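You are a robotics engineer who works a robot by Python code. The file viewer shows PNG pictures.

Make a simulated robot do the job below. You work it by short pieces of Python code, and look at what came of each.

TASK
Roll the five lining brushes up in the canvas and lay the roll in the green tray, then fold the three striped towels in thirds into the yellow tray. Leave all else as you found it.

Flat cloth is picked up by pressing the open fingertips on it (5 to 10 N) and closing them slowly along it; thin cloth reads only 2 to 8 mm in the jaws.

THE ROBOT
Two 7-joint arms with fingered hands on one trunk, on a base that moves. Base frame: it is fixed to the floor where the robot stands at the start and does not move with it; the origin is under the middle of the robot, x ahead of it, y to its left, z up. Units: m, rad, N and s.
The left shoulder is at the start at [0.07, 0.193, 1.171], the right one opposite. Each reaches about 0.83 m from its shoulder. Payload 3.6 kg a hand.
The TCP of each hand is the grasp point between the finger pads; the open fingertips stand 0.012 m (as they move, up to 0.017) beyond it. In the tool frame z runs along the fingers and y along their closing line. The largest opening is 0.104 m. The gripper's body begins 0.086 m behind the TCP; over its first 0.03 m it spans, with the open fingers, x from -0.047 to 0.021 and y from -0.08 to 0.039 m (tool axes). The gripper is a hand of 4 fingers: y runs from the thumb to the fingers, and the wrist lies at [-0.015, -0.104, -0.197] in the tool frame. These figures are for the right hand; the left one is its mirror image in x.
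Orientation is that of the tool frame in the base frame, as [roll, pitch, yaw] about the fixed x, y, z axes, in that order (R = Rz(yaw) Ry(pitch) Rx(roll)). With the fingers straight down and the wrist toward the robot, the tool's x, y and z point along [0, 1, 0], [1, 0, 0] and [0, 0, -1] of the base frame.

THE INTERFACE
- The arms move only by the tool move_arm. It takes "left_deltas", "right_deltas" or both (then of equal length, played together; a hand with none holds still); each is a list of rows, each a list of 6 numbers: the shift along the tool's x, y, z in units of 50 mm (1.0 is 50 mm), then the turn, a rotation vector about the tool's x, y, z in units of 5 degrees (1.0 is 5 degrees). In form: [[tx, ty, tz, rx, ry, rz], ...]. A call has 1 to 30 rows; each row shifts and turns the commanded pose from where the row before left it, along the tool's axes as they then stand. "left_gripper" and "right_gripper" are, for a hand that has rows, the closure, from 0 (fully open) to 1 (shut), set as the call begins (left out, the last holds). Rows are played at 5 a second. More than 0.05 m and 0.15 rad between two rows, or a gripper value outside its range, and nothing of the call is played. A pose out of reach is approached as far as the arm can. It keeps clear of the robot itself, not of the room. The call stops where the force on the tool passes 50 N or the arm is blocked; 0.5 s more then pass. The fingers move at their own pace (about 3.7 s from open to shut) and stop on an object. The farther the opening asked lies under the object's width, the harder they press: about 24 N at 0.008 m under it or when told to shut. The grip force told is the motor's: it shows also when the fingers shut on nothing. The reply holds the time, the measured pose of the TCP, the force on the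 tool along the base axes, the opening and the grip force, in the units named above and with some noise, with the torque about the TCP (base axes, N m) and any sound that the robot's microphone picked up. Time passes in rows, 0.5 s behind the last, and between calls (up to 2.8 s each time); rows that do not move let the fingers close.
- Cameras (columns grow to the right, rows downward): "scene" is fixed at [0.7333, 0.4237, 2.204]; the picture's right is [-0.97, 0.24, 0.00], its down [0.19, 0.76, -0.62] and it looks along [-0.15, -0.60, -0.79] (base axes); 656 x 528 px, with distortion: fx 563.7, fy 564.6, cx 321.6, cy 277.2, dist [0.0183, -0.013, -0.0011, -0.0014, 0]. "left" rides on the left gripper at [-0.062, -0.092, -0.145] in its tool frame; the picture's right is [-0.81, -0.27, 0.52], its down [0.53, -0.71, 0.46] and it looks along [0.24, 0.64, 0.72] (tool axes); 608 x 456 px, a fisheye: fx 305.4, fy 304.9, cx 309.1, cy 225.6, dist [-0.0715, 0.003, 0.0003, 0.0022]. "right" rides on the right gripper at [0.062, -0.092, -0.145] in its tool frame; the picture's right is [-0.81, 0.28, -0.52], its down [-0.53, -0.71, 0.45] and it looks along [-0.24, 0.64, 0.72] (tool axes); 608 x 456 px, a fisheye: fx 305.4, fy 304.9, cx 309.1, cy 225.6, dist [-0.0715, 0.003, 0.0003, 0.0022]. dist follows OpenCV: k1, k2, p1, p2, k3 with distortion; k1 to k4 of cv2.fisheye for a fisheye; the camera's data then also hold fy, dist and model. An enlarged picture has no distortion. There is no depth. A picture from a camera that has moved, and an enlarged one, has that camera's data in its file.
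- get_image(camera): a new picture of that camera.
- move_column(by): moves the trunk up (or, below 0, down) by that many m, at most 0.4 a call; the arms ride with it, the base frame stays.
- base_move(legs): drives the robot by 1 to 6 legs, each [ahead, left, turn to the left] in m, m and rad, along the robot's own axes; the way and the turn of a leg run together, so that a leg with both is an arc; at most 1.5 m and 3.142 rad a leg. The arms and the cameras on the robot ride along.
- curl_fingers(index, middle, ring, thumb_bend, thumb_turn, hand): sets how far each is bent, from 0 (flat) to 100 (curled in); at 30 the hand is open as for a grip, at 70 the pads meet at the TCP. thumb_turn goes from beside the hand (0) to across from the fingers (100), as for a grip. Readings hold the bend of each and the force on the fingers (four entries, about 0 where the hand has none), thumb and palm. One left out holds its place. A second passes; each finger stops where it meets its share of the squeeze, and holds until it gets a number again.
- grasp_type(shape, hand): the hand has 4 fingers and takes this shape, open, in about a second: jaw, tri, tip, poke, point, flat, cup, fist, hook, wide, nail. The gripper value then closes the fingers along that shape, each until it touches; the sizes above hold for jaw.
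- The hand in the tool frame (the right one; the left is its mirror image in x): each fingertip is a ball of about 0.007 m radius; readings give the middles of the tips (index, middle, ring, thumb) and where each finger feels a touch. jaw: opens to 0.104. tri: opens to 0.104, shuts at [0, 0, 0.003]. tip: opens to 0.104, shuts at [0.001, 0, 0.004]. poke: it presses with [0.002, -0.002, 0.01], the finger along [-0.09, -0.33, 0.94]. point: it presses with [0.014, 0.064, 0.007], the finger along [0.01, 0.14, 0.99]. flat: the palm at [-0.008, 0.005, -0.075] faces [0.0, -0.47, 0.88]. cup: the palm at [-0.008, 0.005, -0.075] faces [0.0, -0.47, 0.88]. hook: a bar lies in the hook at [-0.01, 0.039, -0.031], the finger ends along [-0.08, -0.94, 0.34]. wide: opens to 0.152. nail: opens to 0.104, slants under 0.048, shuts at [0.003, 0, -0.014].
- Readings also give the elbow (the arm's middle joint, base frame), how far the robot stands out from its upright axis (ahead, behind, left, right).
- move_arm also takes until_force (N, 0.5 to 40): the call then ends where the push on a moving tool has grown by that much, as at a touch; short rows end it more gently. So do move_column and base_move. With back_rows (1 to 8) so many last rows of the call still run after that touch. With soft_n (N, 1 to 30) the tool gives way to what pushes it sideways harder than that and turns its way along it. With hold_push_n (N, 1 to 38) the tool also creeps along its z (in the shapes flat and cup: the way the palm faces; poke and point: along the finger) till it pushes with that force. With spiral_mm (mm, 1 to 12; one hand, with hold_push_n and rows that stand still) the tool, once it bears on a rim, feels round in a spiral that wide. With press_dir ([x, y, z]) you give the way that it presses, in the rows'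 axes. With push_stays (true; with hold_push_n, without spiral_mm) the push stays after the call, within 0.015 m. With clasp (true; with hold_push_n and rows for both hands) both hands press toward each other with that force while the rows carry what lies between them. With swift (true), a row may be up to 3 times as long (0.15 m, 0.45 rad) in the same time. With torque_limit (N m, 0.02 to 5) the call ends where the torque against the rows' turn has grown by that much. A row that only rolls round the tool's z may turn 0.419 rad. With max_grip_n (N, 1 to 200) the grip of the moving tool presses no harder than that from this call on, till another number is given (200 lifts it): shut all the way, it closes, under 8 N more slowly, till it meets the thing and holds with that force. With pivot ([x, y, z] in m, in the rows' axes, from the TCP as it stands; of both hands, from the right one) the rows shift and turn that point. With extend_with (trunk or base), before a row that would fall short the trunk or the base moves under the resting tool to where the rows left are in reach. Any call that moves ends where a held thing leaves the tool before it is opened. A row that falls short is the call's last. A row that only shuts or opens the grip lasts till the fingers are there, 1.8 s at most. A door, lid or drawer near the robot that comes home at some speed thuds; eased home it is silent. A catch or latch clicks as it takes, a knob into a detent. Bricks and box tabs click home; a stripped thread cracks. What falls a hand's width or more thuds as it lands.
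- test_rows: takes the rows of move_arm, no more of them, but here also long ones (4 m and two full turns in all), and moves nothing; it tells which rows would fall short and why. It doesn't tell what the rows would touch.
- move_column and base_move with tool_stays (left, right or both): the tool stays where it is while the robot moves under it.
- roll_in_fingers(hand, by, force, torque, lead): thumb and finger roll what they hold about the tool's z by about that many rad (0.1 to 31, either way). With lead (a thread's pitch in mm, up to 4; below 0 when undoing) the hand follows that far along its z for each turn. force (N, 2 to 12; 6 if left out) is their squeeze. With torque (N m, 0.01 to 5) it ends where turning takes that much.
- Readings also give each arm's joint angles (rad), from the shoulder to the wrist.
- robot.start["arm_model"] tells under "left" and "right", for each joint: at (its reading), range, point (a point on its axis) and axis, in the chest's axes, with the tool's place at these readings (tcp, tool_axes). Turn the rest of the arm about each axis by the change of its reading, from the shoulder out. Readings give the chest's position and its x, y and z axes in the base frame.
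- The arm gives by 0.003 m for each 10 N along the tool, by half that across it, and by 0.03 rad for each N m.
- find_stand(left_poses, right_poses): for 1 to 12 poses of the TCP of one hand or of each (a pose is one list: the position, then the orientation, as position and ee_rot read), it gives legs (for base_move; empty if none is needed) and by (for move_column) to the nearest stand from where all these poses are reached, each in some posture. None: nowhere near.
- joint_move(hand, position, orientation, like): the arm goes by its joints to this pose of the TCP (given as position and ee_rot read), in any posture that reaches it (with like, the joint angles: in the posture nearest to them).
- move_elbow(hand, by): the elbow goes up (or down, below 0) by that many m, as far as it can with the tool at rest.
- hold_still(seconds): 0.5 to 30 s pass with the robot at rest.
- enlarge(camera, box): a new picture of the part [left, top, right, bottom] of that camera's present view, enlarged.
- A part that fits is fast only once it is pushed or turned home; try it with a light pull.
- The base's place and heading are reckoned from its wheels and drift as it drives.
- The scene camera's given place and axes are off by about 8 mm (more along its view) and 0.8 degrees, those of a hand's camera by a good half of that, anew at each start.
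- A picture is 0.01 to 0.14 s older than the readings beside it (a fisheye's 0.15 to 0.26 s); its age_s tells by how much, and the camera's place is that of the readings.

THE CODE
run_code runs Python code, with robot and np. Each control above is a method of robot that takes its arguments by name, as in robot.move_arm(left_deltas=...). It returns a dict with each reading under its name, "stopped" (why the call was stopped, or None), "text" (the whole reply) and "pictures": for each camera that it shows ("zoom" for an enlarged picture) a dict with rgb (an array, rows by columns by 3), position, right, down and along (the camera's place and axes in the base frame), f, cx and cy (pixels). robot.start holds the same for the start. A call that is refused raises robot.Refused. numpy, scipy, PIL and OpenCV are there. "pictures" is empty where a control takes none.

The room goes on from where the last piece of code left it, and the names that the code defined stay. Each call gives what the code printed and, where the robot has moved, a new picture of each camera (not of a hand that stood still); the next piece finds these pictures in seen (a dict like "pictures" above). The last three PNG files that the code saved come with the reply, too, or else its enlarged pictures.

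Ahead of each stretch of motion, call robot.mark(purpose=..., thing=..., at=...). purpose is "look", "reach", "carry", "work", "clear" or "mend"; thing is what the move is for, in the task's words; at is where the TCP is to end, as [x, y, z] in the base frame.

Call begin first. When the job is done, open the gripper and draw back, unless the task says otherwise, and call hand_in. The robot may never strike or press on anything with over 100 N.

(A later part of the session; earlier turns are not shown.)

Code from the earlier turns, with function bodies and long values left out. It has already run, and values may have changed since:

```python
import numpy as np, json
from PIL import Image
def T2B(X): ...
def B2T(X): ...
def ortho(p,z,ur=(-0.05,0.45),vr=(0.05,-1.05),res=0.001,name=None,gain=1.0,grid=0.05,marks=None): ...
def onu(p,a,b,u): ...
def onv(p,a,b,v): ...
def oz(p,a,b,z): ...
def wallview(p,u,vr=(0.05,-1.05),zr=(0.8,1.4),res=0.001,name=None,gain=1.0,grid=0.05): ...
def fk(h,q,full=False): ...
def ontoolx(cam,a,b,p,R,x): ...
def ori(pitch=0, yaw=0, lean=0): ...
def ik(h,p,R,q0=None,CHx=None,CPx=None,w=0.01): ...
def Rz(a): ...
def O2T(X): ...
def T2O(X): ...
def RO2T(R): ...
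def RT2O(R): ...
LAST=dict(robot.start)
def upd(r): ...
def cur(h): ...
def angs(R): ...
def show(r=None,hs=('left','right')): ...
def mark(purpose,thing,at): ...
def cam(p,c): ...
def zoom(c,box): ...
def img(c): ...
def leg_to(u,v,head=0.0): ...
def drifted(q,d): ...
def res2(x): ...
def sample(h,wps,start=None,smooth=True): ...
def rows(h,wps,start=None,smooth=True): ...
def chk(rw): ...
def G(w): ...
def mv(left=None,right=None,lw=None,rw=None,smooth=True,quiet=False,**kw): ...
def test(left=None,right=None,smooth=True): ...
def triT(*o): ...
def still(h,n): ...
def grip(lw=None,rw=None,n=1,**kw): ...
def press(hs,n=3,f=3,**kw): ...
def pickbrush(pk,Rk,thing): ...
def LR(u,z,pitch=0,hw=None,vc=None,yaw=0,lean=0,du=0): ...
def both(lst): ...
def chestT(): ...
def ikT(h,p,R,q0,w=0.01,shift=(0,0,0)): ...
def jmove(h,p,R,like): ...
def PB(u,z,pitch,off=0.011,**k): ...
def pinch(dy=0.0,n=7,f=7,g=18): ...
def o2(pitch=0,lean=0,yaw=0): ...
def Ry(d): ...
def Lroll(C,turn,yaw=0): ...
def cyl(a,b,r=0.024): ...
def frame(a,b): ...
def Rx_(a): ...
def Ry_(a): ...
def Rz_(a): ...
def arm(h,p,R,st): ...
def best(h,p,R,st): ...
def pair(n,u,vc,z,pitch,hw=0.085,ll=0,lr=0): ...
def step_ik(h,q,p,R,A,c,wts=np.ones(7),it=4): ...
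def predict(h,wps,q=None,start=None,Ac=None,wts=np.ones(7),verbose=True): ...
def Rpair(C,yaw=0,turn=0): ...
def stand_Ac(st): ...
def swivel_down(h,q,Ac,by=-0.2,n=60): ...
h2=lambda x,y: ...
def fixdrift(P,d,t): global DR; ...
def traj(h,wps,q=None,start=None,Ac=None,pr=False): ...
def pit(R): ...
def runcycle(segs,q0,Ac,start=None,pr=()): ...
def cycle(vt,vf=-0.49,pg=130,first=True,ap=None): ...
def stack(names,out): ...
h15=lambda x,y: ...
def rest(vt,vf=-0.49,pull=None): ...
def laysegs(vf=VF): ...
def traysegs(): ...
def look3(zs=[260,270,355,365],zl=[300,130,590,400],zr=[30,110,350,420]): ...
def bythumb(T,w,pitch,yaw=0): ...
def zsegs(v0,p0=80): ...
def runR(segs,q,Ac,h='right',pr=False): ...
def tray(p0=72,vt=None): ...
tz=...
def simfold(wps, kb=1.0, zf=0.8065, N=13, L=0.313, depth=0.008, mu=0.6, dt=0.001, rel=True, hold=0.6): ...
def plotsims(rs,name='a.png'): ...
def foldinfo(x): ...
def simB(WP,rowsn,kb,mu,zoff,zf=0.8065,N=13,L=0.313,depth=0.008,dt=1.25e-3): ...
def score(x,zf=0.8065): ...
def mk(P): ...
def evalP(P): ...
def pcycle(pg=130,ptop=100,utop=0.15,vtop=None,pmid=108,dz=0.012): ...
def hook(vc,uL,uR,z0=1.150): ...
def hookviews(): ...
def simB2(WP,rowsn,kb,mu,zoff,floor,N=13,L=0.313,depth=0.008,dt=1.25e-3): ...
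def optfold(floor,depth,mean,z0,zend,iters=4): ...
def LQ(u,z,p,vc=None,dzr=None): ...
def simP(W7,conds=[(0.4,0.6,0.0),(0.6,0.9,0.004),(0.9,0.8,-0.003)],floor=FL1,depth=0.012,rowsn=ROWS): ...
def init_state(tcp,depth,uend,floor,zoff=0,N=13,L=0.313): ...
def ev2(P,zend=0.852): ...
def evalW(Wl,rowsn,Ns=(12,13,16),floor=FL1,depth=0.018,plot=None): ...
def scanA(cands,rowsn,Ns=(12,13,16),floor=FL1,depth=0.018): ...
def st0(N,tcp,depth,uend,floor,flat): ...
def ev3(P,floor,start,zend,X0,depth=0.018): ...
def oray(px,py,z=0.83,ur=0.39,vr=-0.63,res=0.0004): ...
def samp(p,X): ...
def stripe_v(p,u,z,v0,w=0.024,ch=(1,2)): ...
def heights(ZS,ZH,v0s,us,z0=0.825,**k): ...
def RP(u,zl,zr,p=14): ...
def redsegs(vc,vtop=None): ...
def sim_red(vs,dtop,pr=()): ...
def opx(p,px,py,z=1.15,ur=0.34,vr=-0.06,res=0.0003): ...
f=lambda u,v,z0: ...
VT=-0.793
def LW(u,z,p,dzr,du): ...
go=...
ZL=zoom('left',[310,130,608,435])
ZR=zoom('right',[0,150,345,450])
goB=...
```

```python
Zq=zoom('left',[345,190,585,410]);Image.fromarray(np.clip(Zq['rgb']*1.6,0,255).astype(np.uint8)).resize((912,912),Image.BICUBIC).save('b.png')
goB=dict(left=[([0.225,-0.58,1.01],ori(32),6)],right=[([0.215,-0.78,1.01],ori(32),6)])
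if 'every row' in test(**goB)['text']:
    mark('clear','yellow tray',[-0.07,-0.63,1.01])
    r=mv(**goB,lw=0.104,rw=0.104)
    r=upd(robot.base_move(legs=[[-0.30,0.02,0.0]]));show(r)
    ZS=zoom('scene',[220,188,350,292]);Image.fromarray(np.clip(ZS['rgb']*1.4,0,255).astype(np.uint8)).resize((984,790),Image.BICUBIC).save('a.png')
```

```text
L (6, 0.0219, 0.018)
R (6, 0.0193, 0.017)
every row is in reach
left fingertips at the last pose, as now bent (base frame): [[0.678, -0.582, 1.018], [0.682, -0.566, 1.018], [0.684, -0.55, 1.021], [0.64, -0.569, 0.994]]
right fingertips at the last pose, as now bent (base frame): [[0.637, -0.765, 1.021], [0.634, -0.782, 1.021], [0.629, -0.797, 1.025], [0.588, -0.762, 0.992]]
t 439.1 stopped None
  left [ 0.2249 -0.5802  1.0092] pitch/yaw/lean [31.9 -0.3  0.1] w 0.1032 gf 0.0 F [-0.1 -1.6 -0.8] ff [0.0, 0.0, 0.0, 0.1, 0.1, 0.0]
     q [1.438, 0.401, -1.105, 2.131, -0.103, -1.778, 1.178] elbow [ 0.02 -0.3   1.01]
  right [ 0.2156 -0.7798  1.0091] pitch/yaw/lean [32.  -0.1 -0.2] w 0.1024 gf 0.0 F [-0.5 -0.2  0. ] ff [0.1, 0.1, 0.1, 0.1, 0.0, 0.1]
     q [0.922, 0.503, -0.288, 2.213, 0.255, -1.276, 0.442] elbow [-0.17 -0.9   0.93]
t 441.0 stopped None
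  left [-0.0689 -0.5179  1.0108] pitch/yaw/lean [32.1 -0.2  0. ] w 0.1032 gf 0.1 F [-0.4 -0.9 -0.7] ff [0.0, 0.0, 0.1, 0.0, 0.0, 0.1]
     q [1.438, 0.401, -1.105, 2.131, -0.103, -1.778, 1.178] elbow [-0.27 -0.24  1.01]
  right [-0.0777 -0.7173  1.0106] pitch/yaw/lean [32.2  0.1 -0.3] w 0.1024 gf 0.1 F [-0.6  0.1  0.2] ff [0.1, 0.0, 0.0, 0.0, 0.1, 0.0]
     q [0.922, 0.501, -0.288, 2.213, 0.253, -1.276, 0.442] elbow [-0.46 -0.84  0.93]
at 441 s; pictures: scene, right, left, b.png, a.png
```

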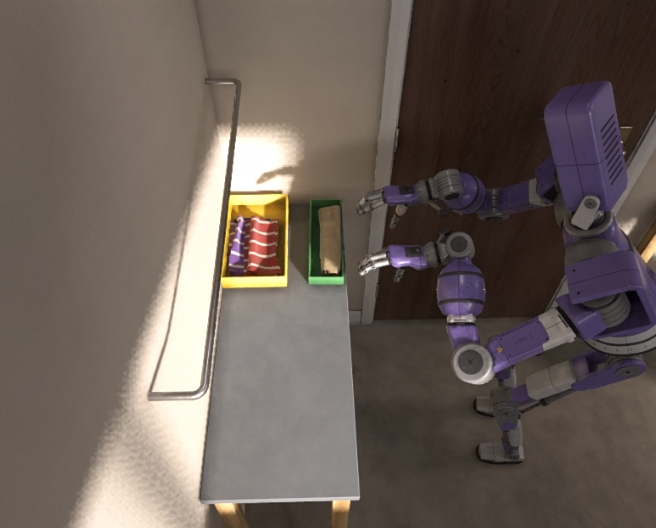

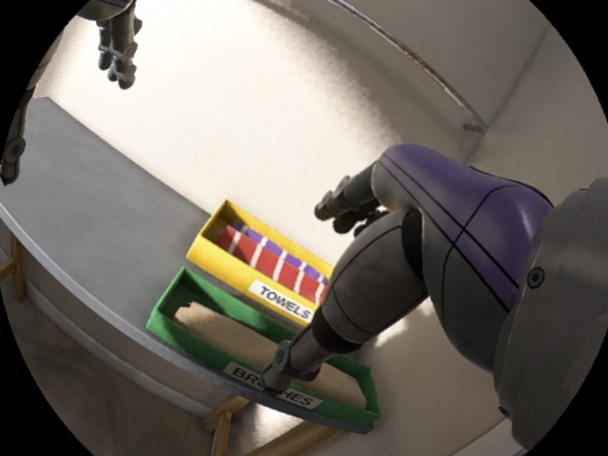

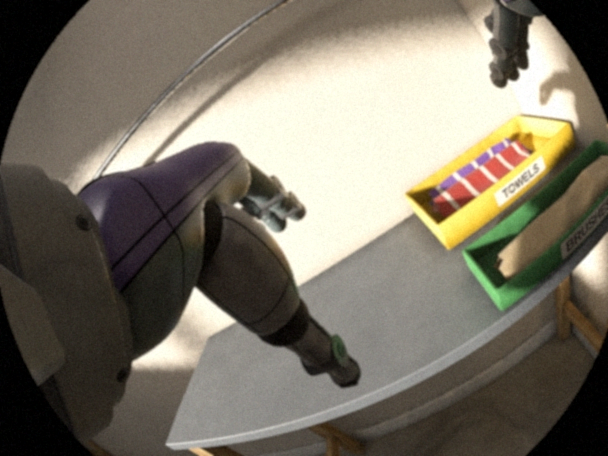

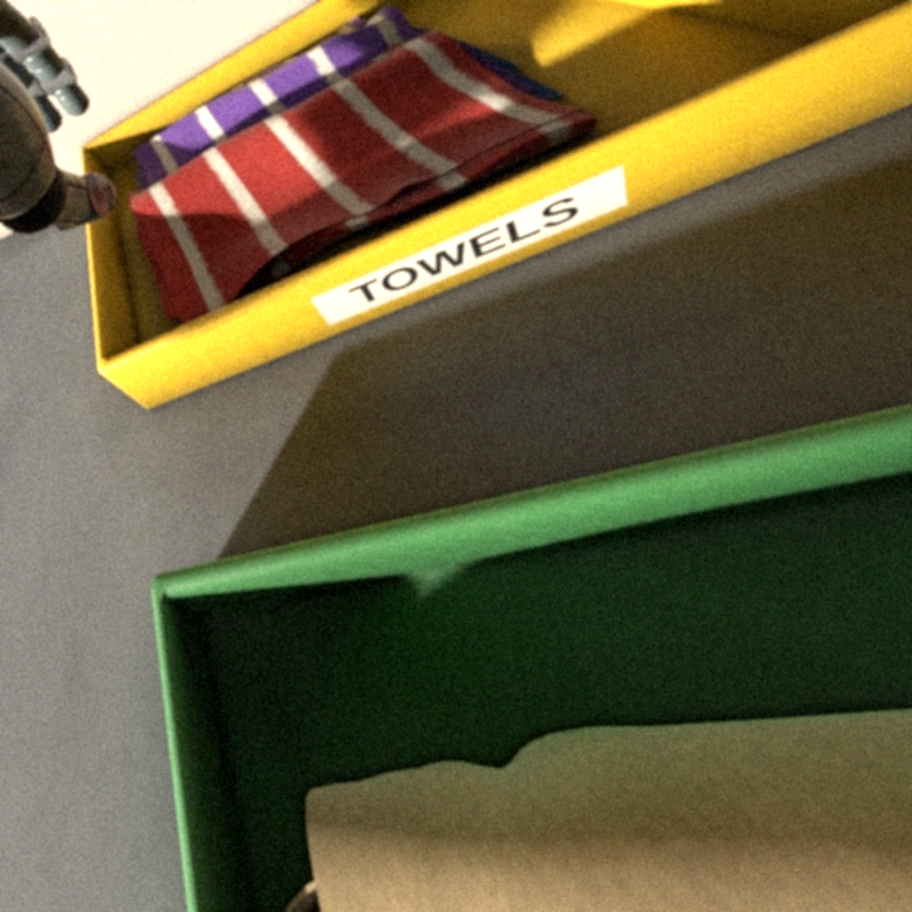

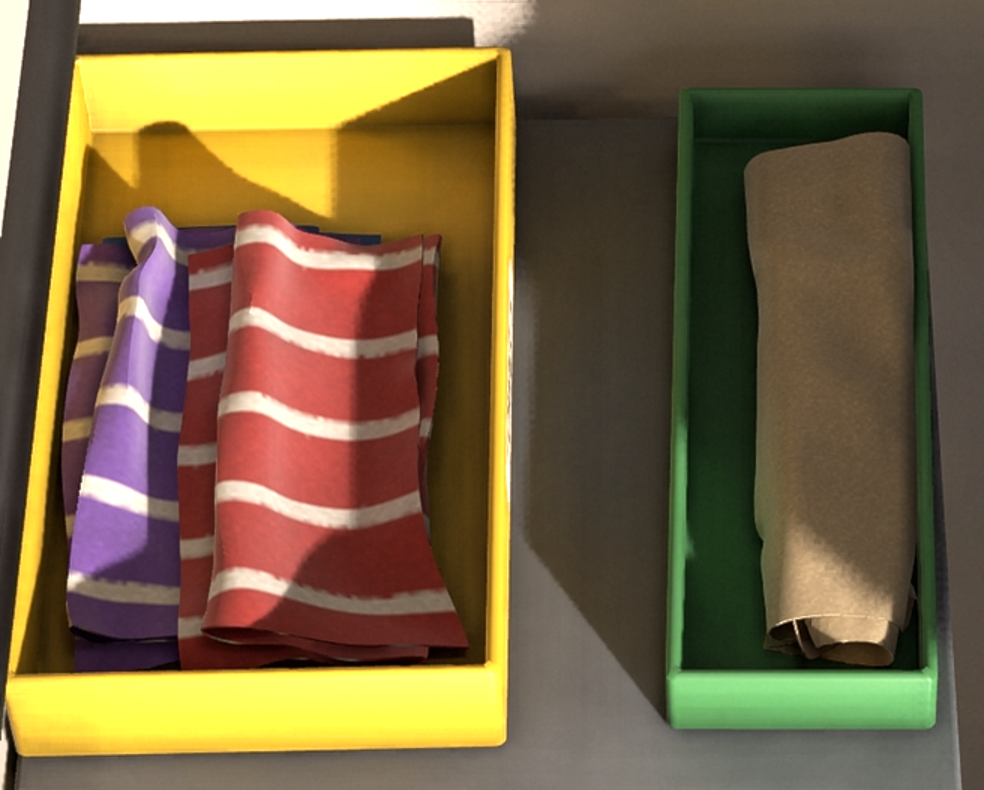

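```python
S=img('scene');S0=robot.start['pictures']['scene']['rgb']
Image.fromarray(np.hstack([S0,S['rgb']])).save('a.png')
ortho(ZS,0.825,name='b.png',gain=1.3,ur=(-0.02,0.40),vr=(-0.60,-1.02),res=0.0005,grid=0.02)
for nm,px,z in[('red end L',(180,660),.815),('red end M',(179,450),.815),('red end R',(190,255),.815),('red farfold M',(217,450),.83),('red hem Lcorner',(468,647),.81),('red hem M',(420,450),.825),('red nearfold L',(428,650),.81),('red nearfold R',(440,240),.82)]:
    print(nm,oz(ZS,*h15(*px),z).round(3))
Zr=zoom('scene',[305,250,350,290]);Image.fromarray(np.clip(Zr['rgb']*1.6,0,255).astype(np.uint8)).save('c.png')
```

```text
red end L [ 0.321 -0.671  0.815]
red end M [ 0.329 -0.785  0.815]
red end R [ 0.331 -0.9    0.815]
red farfold M [ 0.31  -0.772  0.83 ]
red hem Lcorner [ 0.203 -0.678  0.81 ]
red hem M [ 0.225 -0.774  0.825]
red nearfold L [ 0.22  -0.677  0.81 ]
red nearfold R [ 0.22  -0.901  0.82 ]
at 441 s; pictures: a.png, b.png, c.png
```

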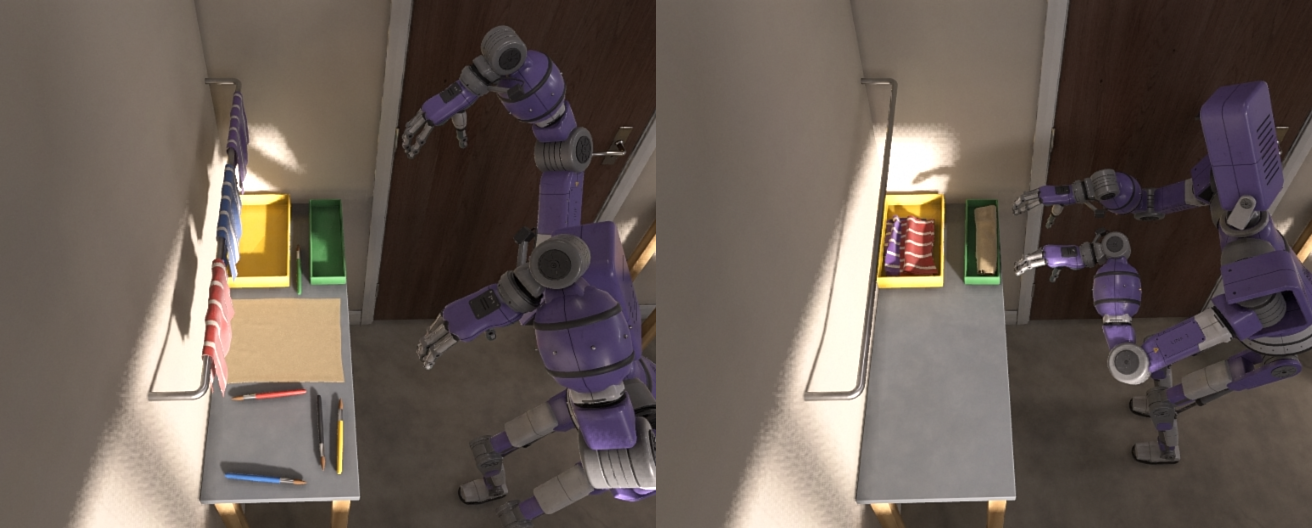

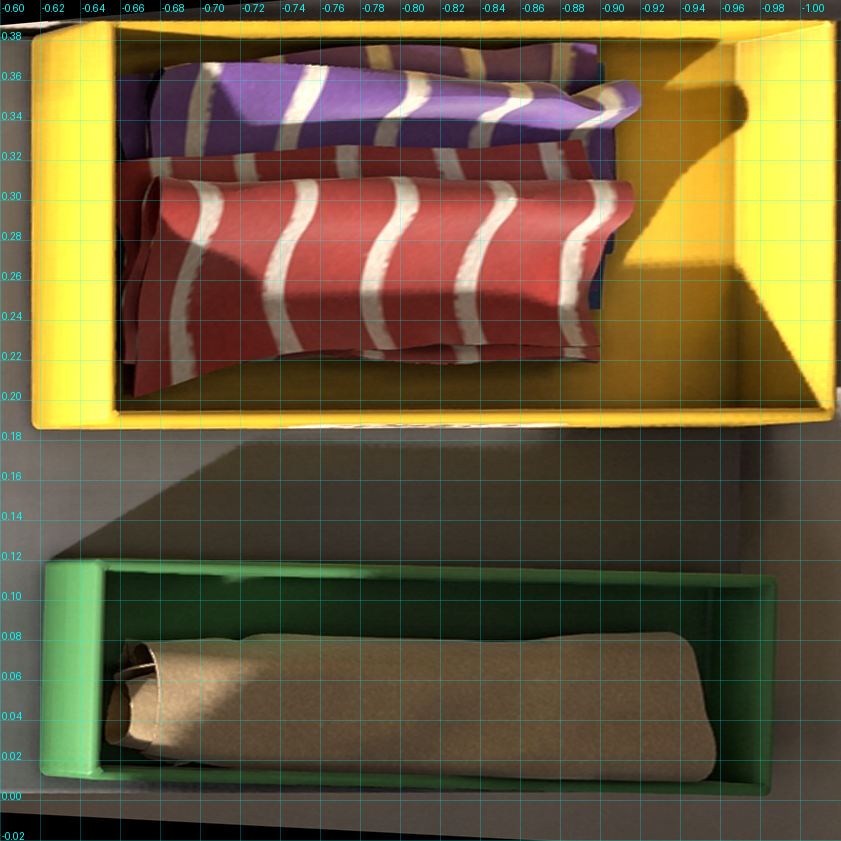

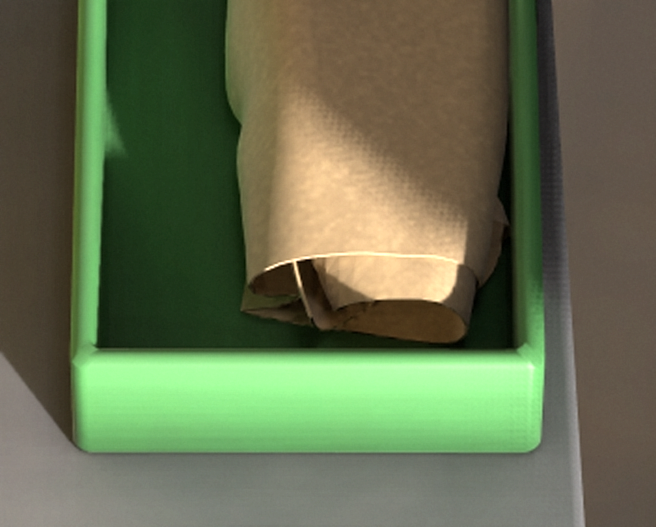

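Request:
hand_in()

```text
Handed in.
```

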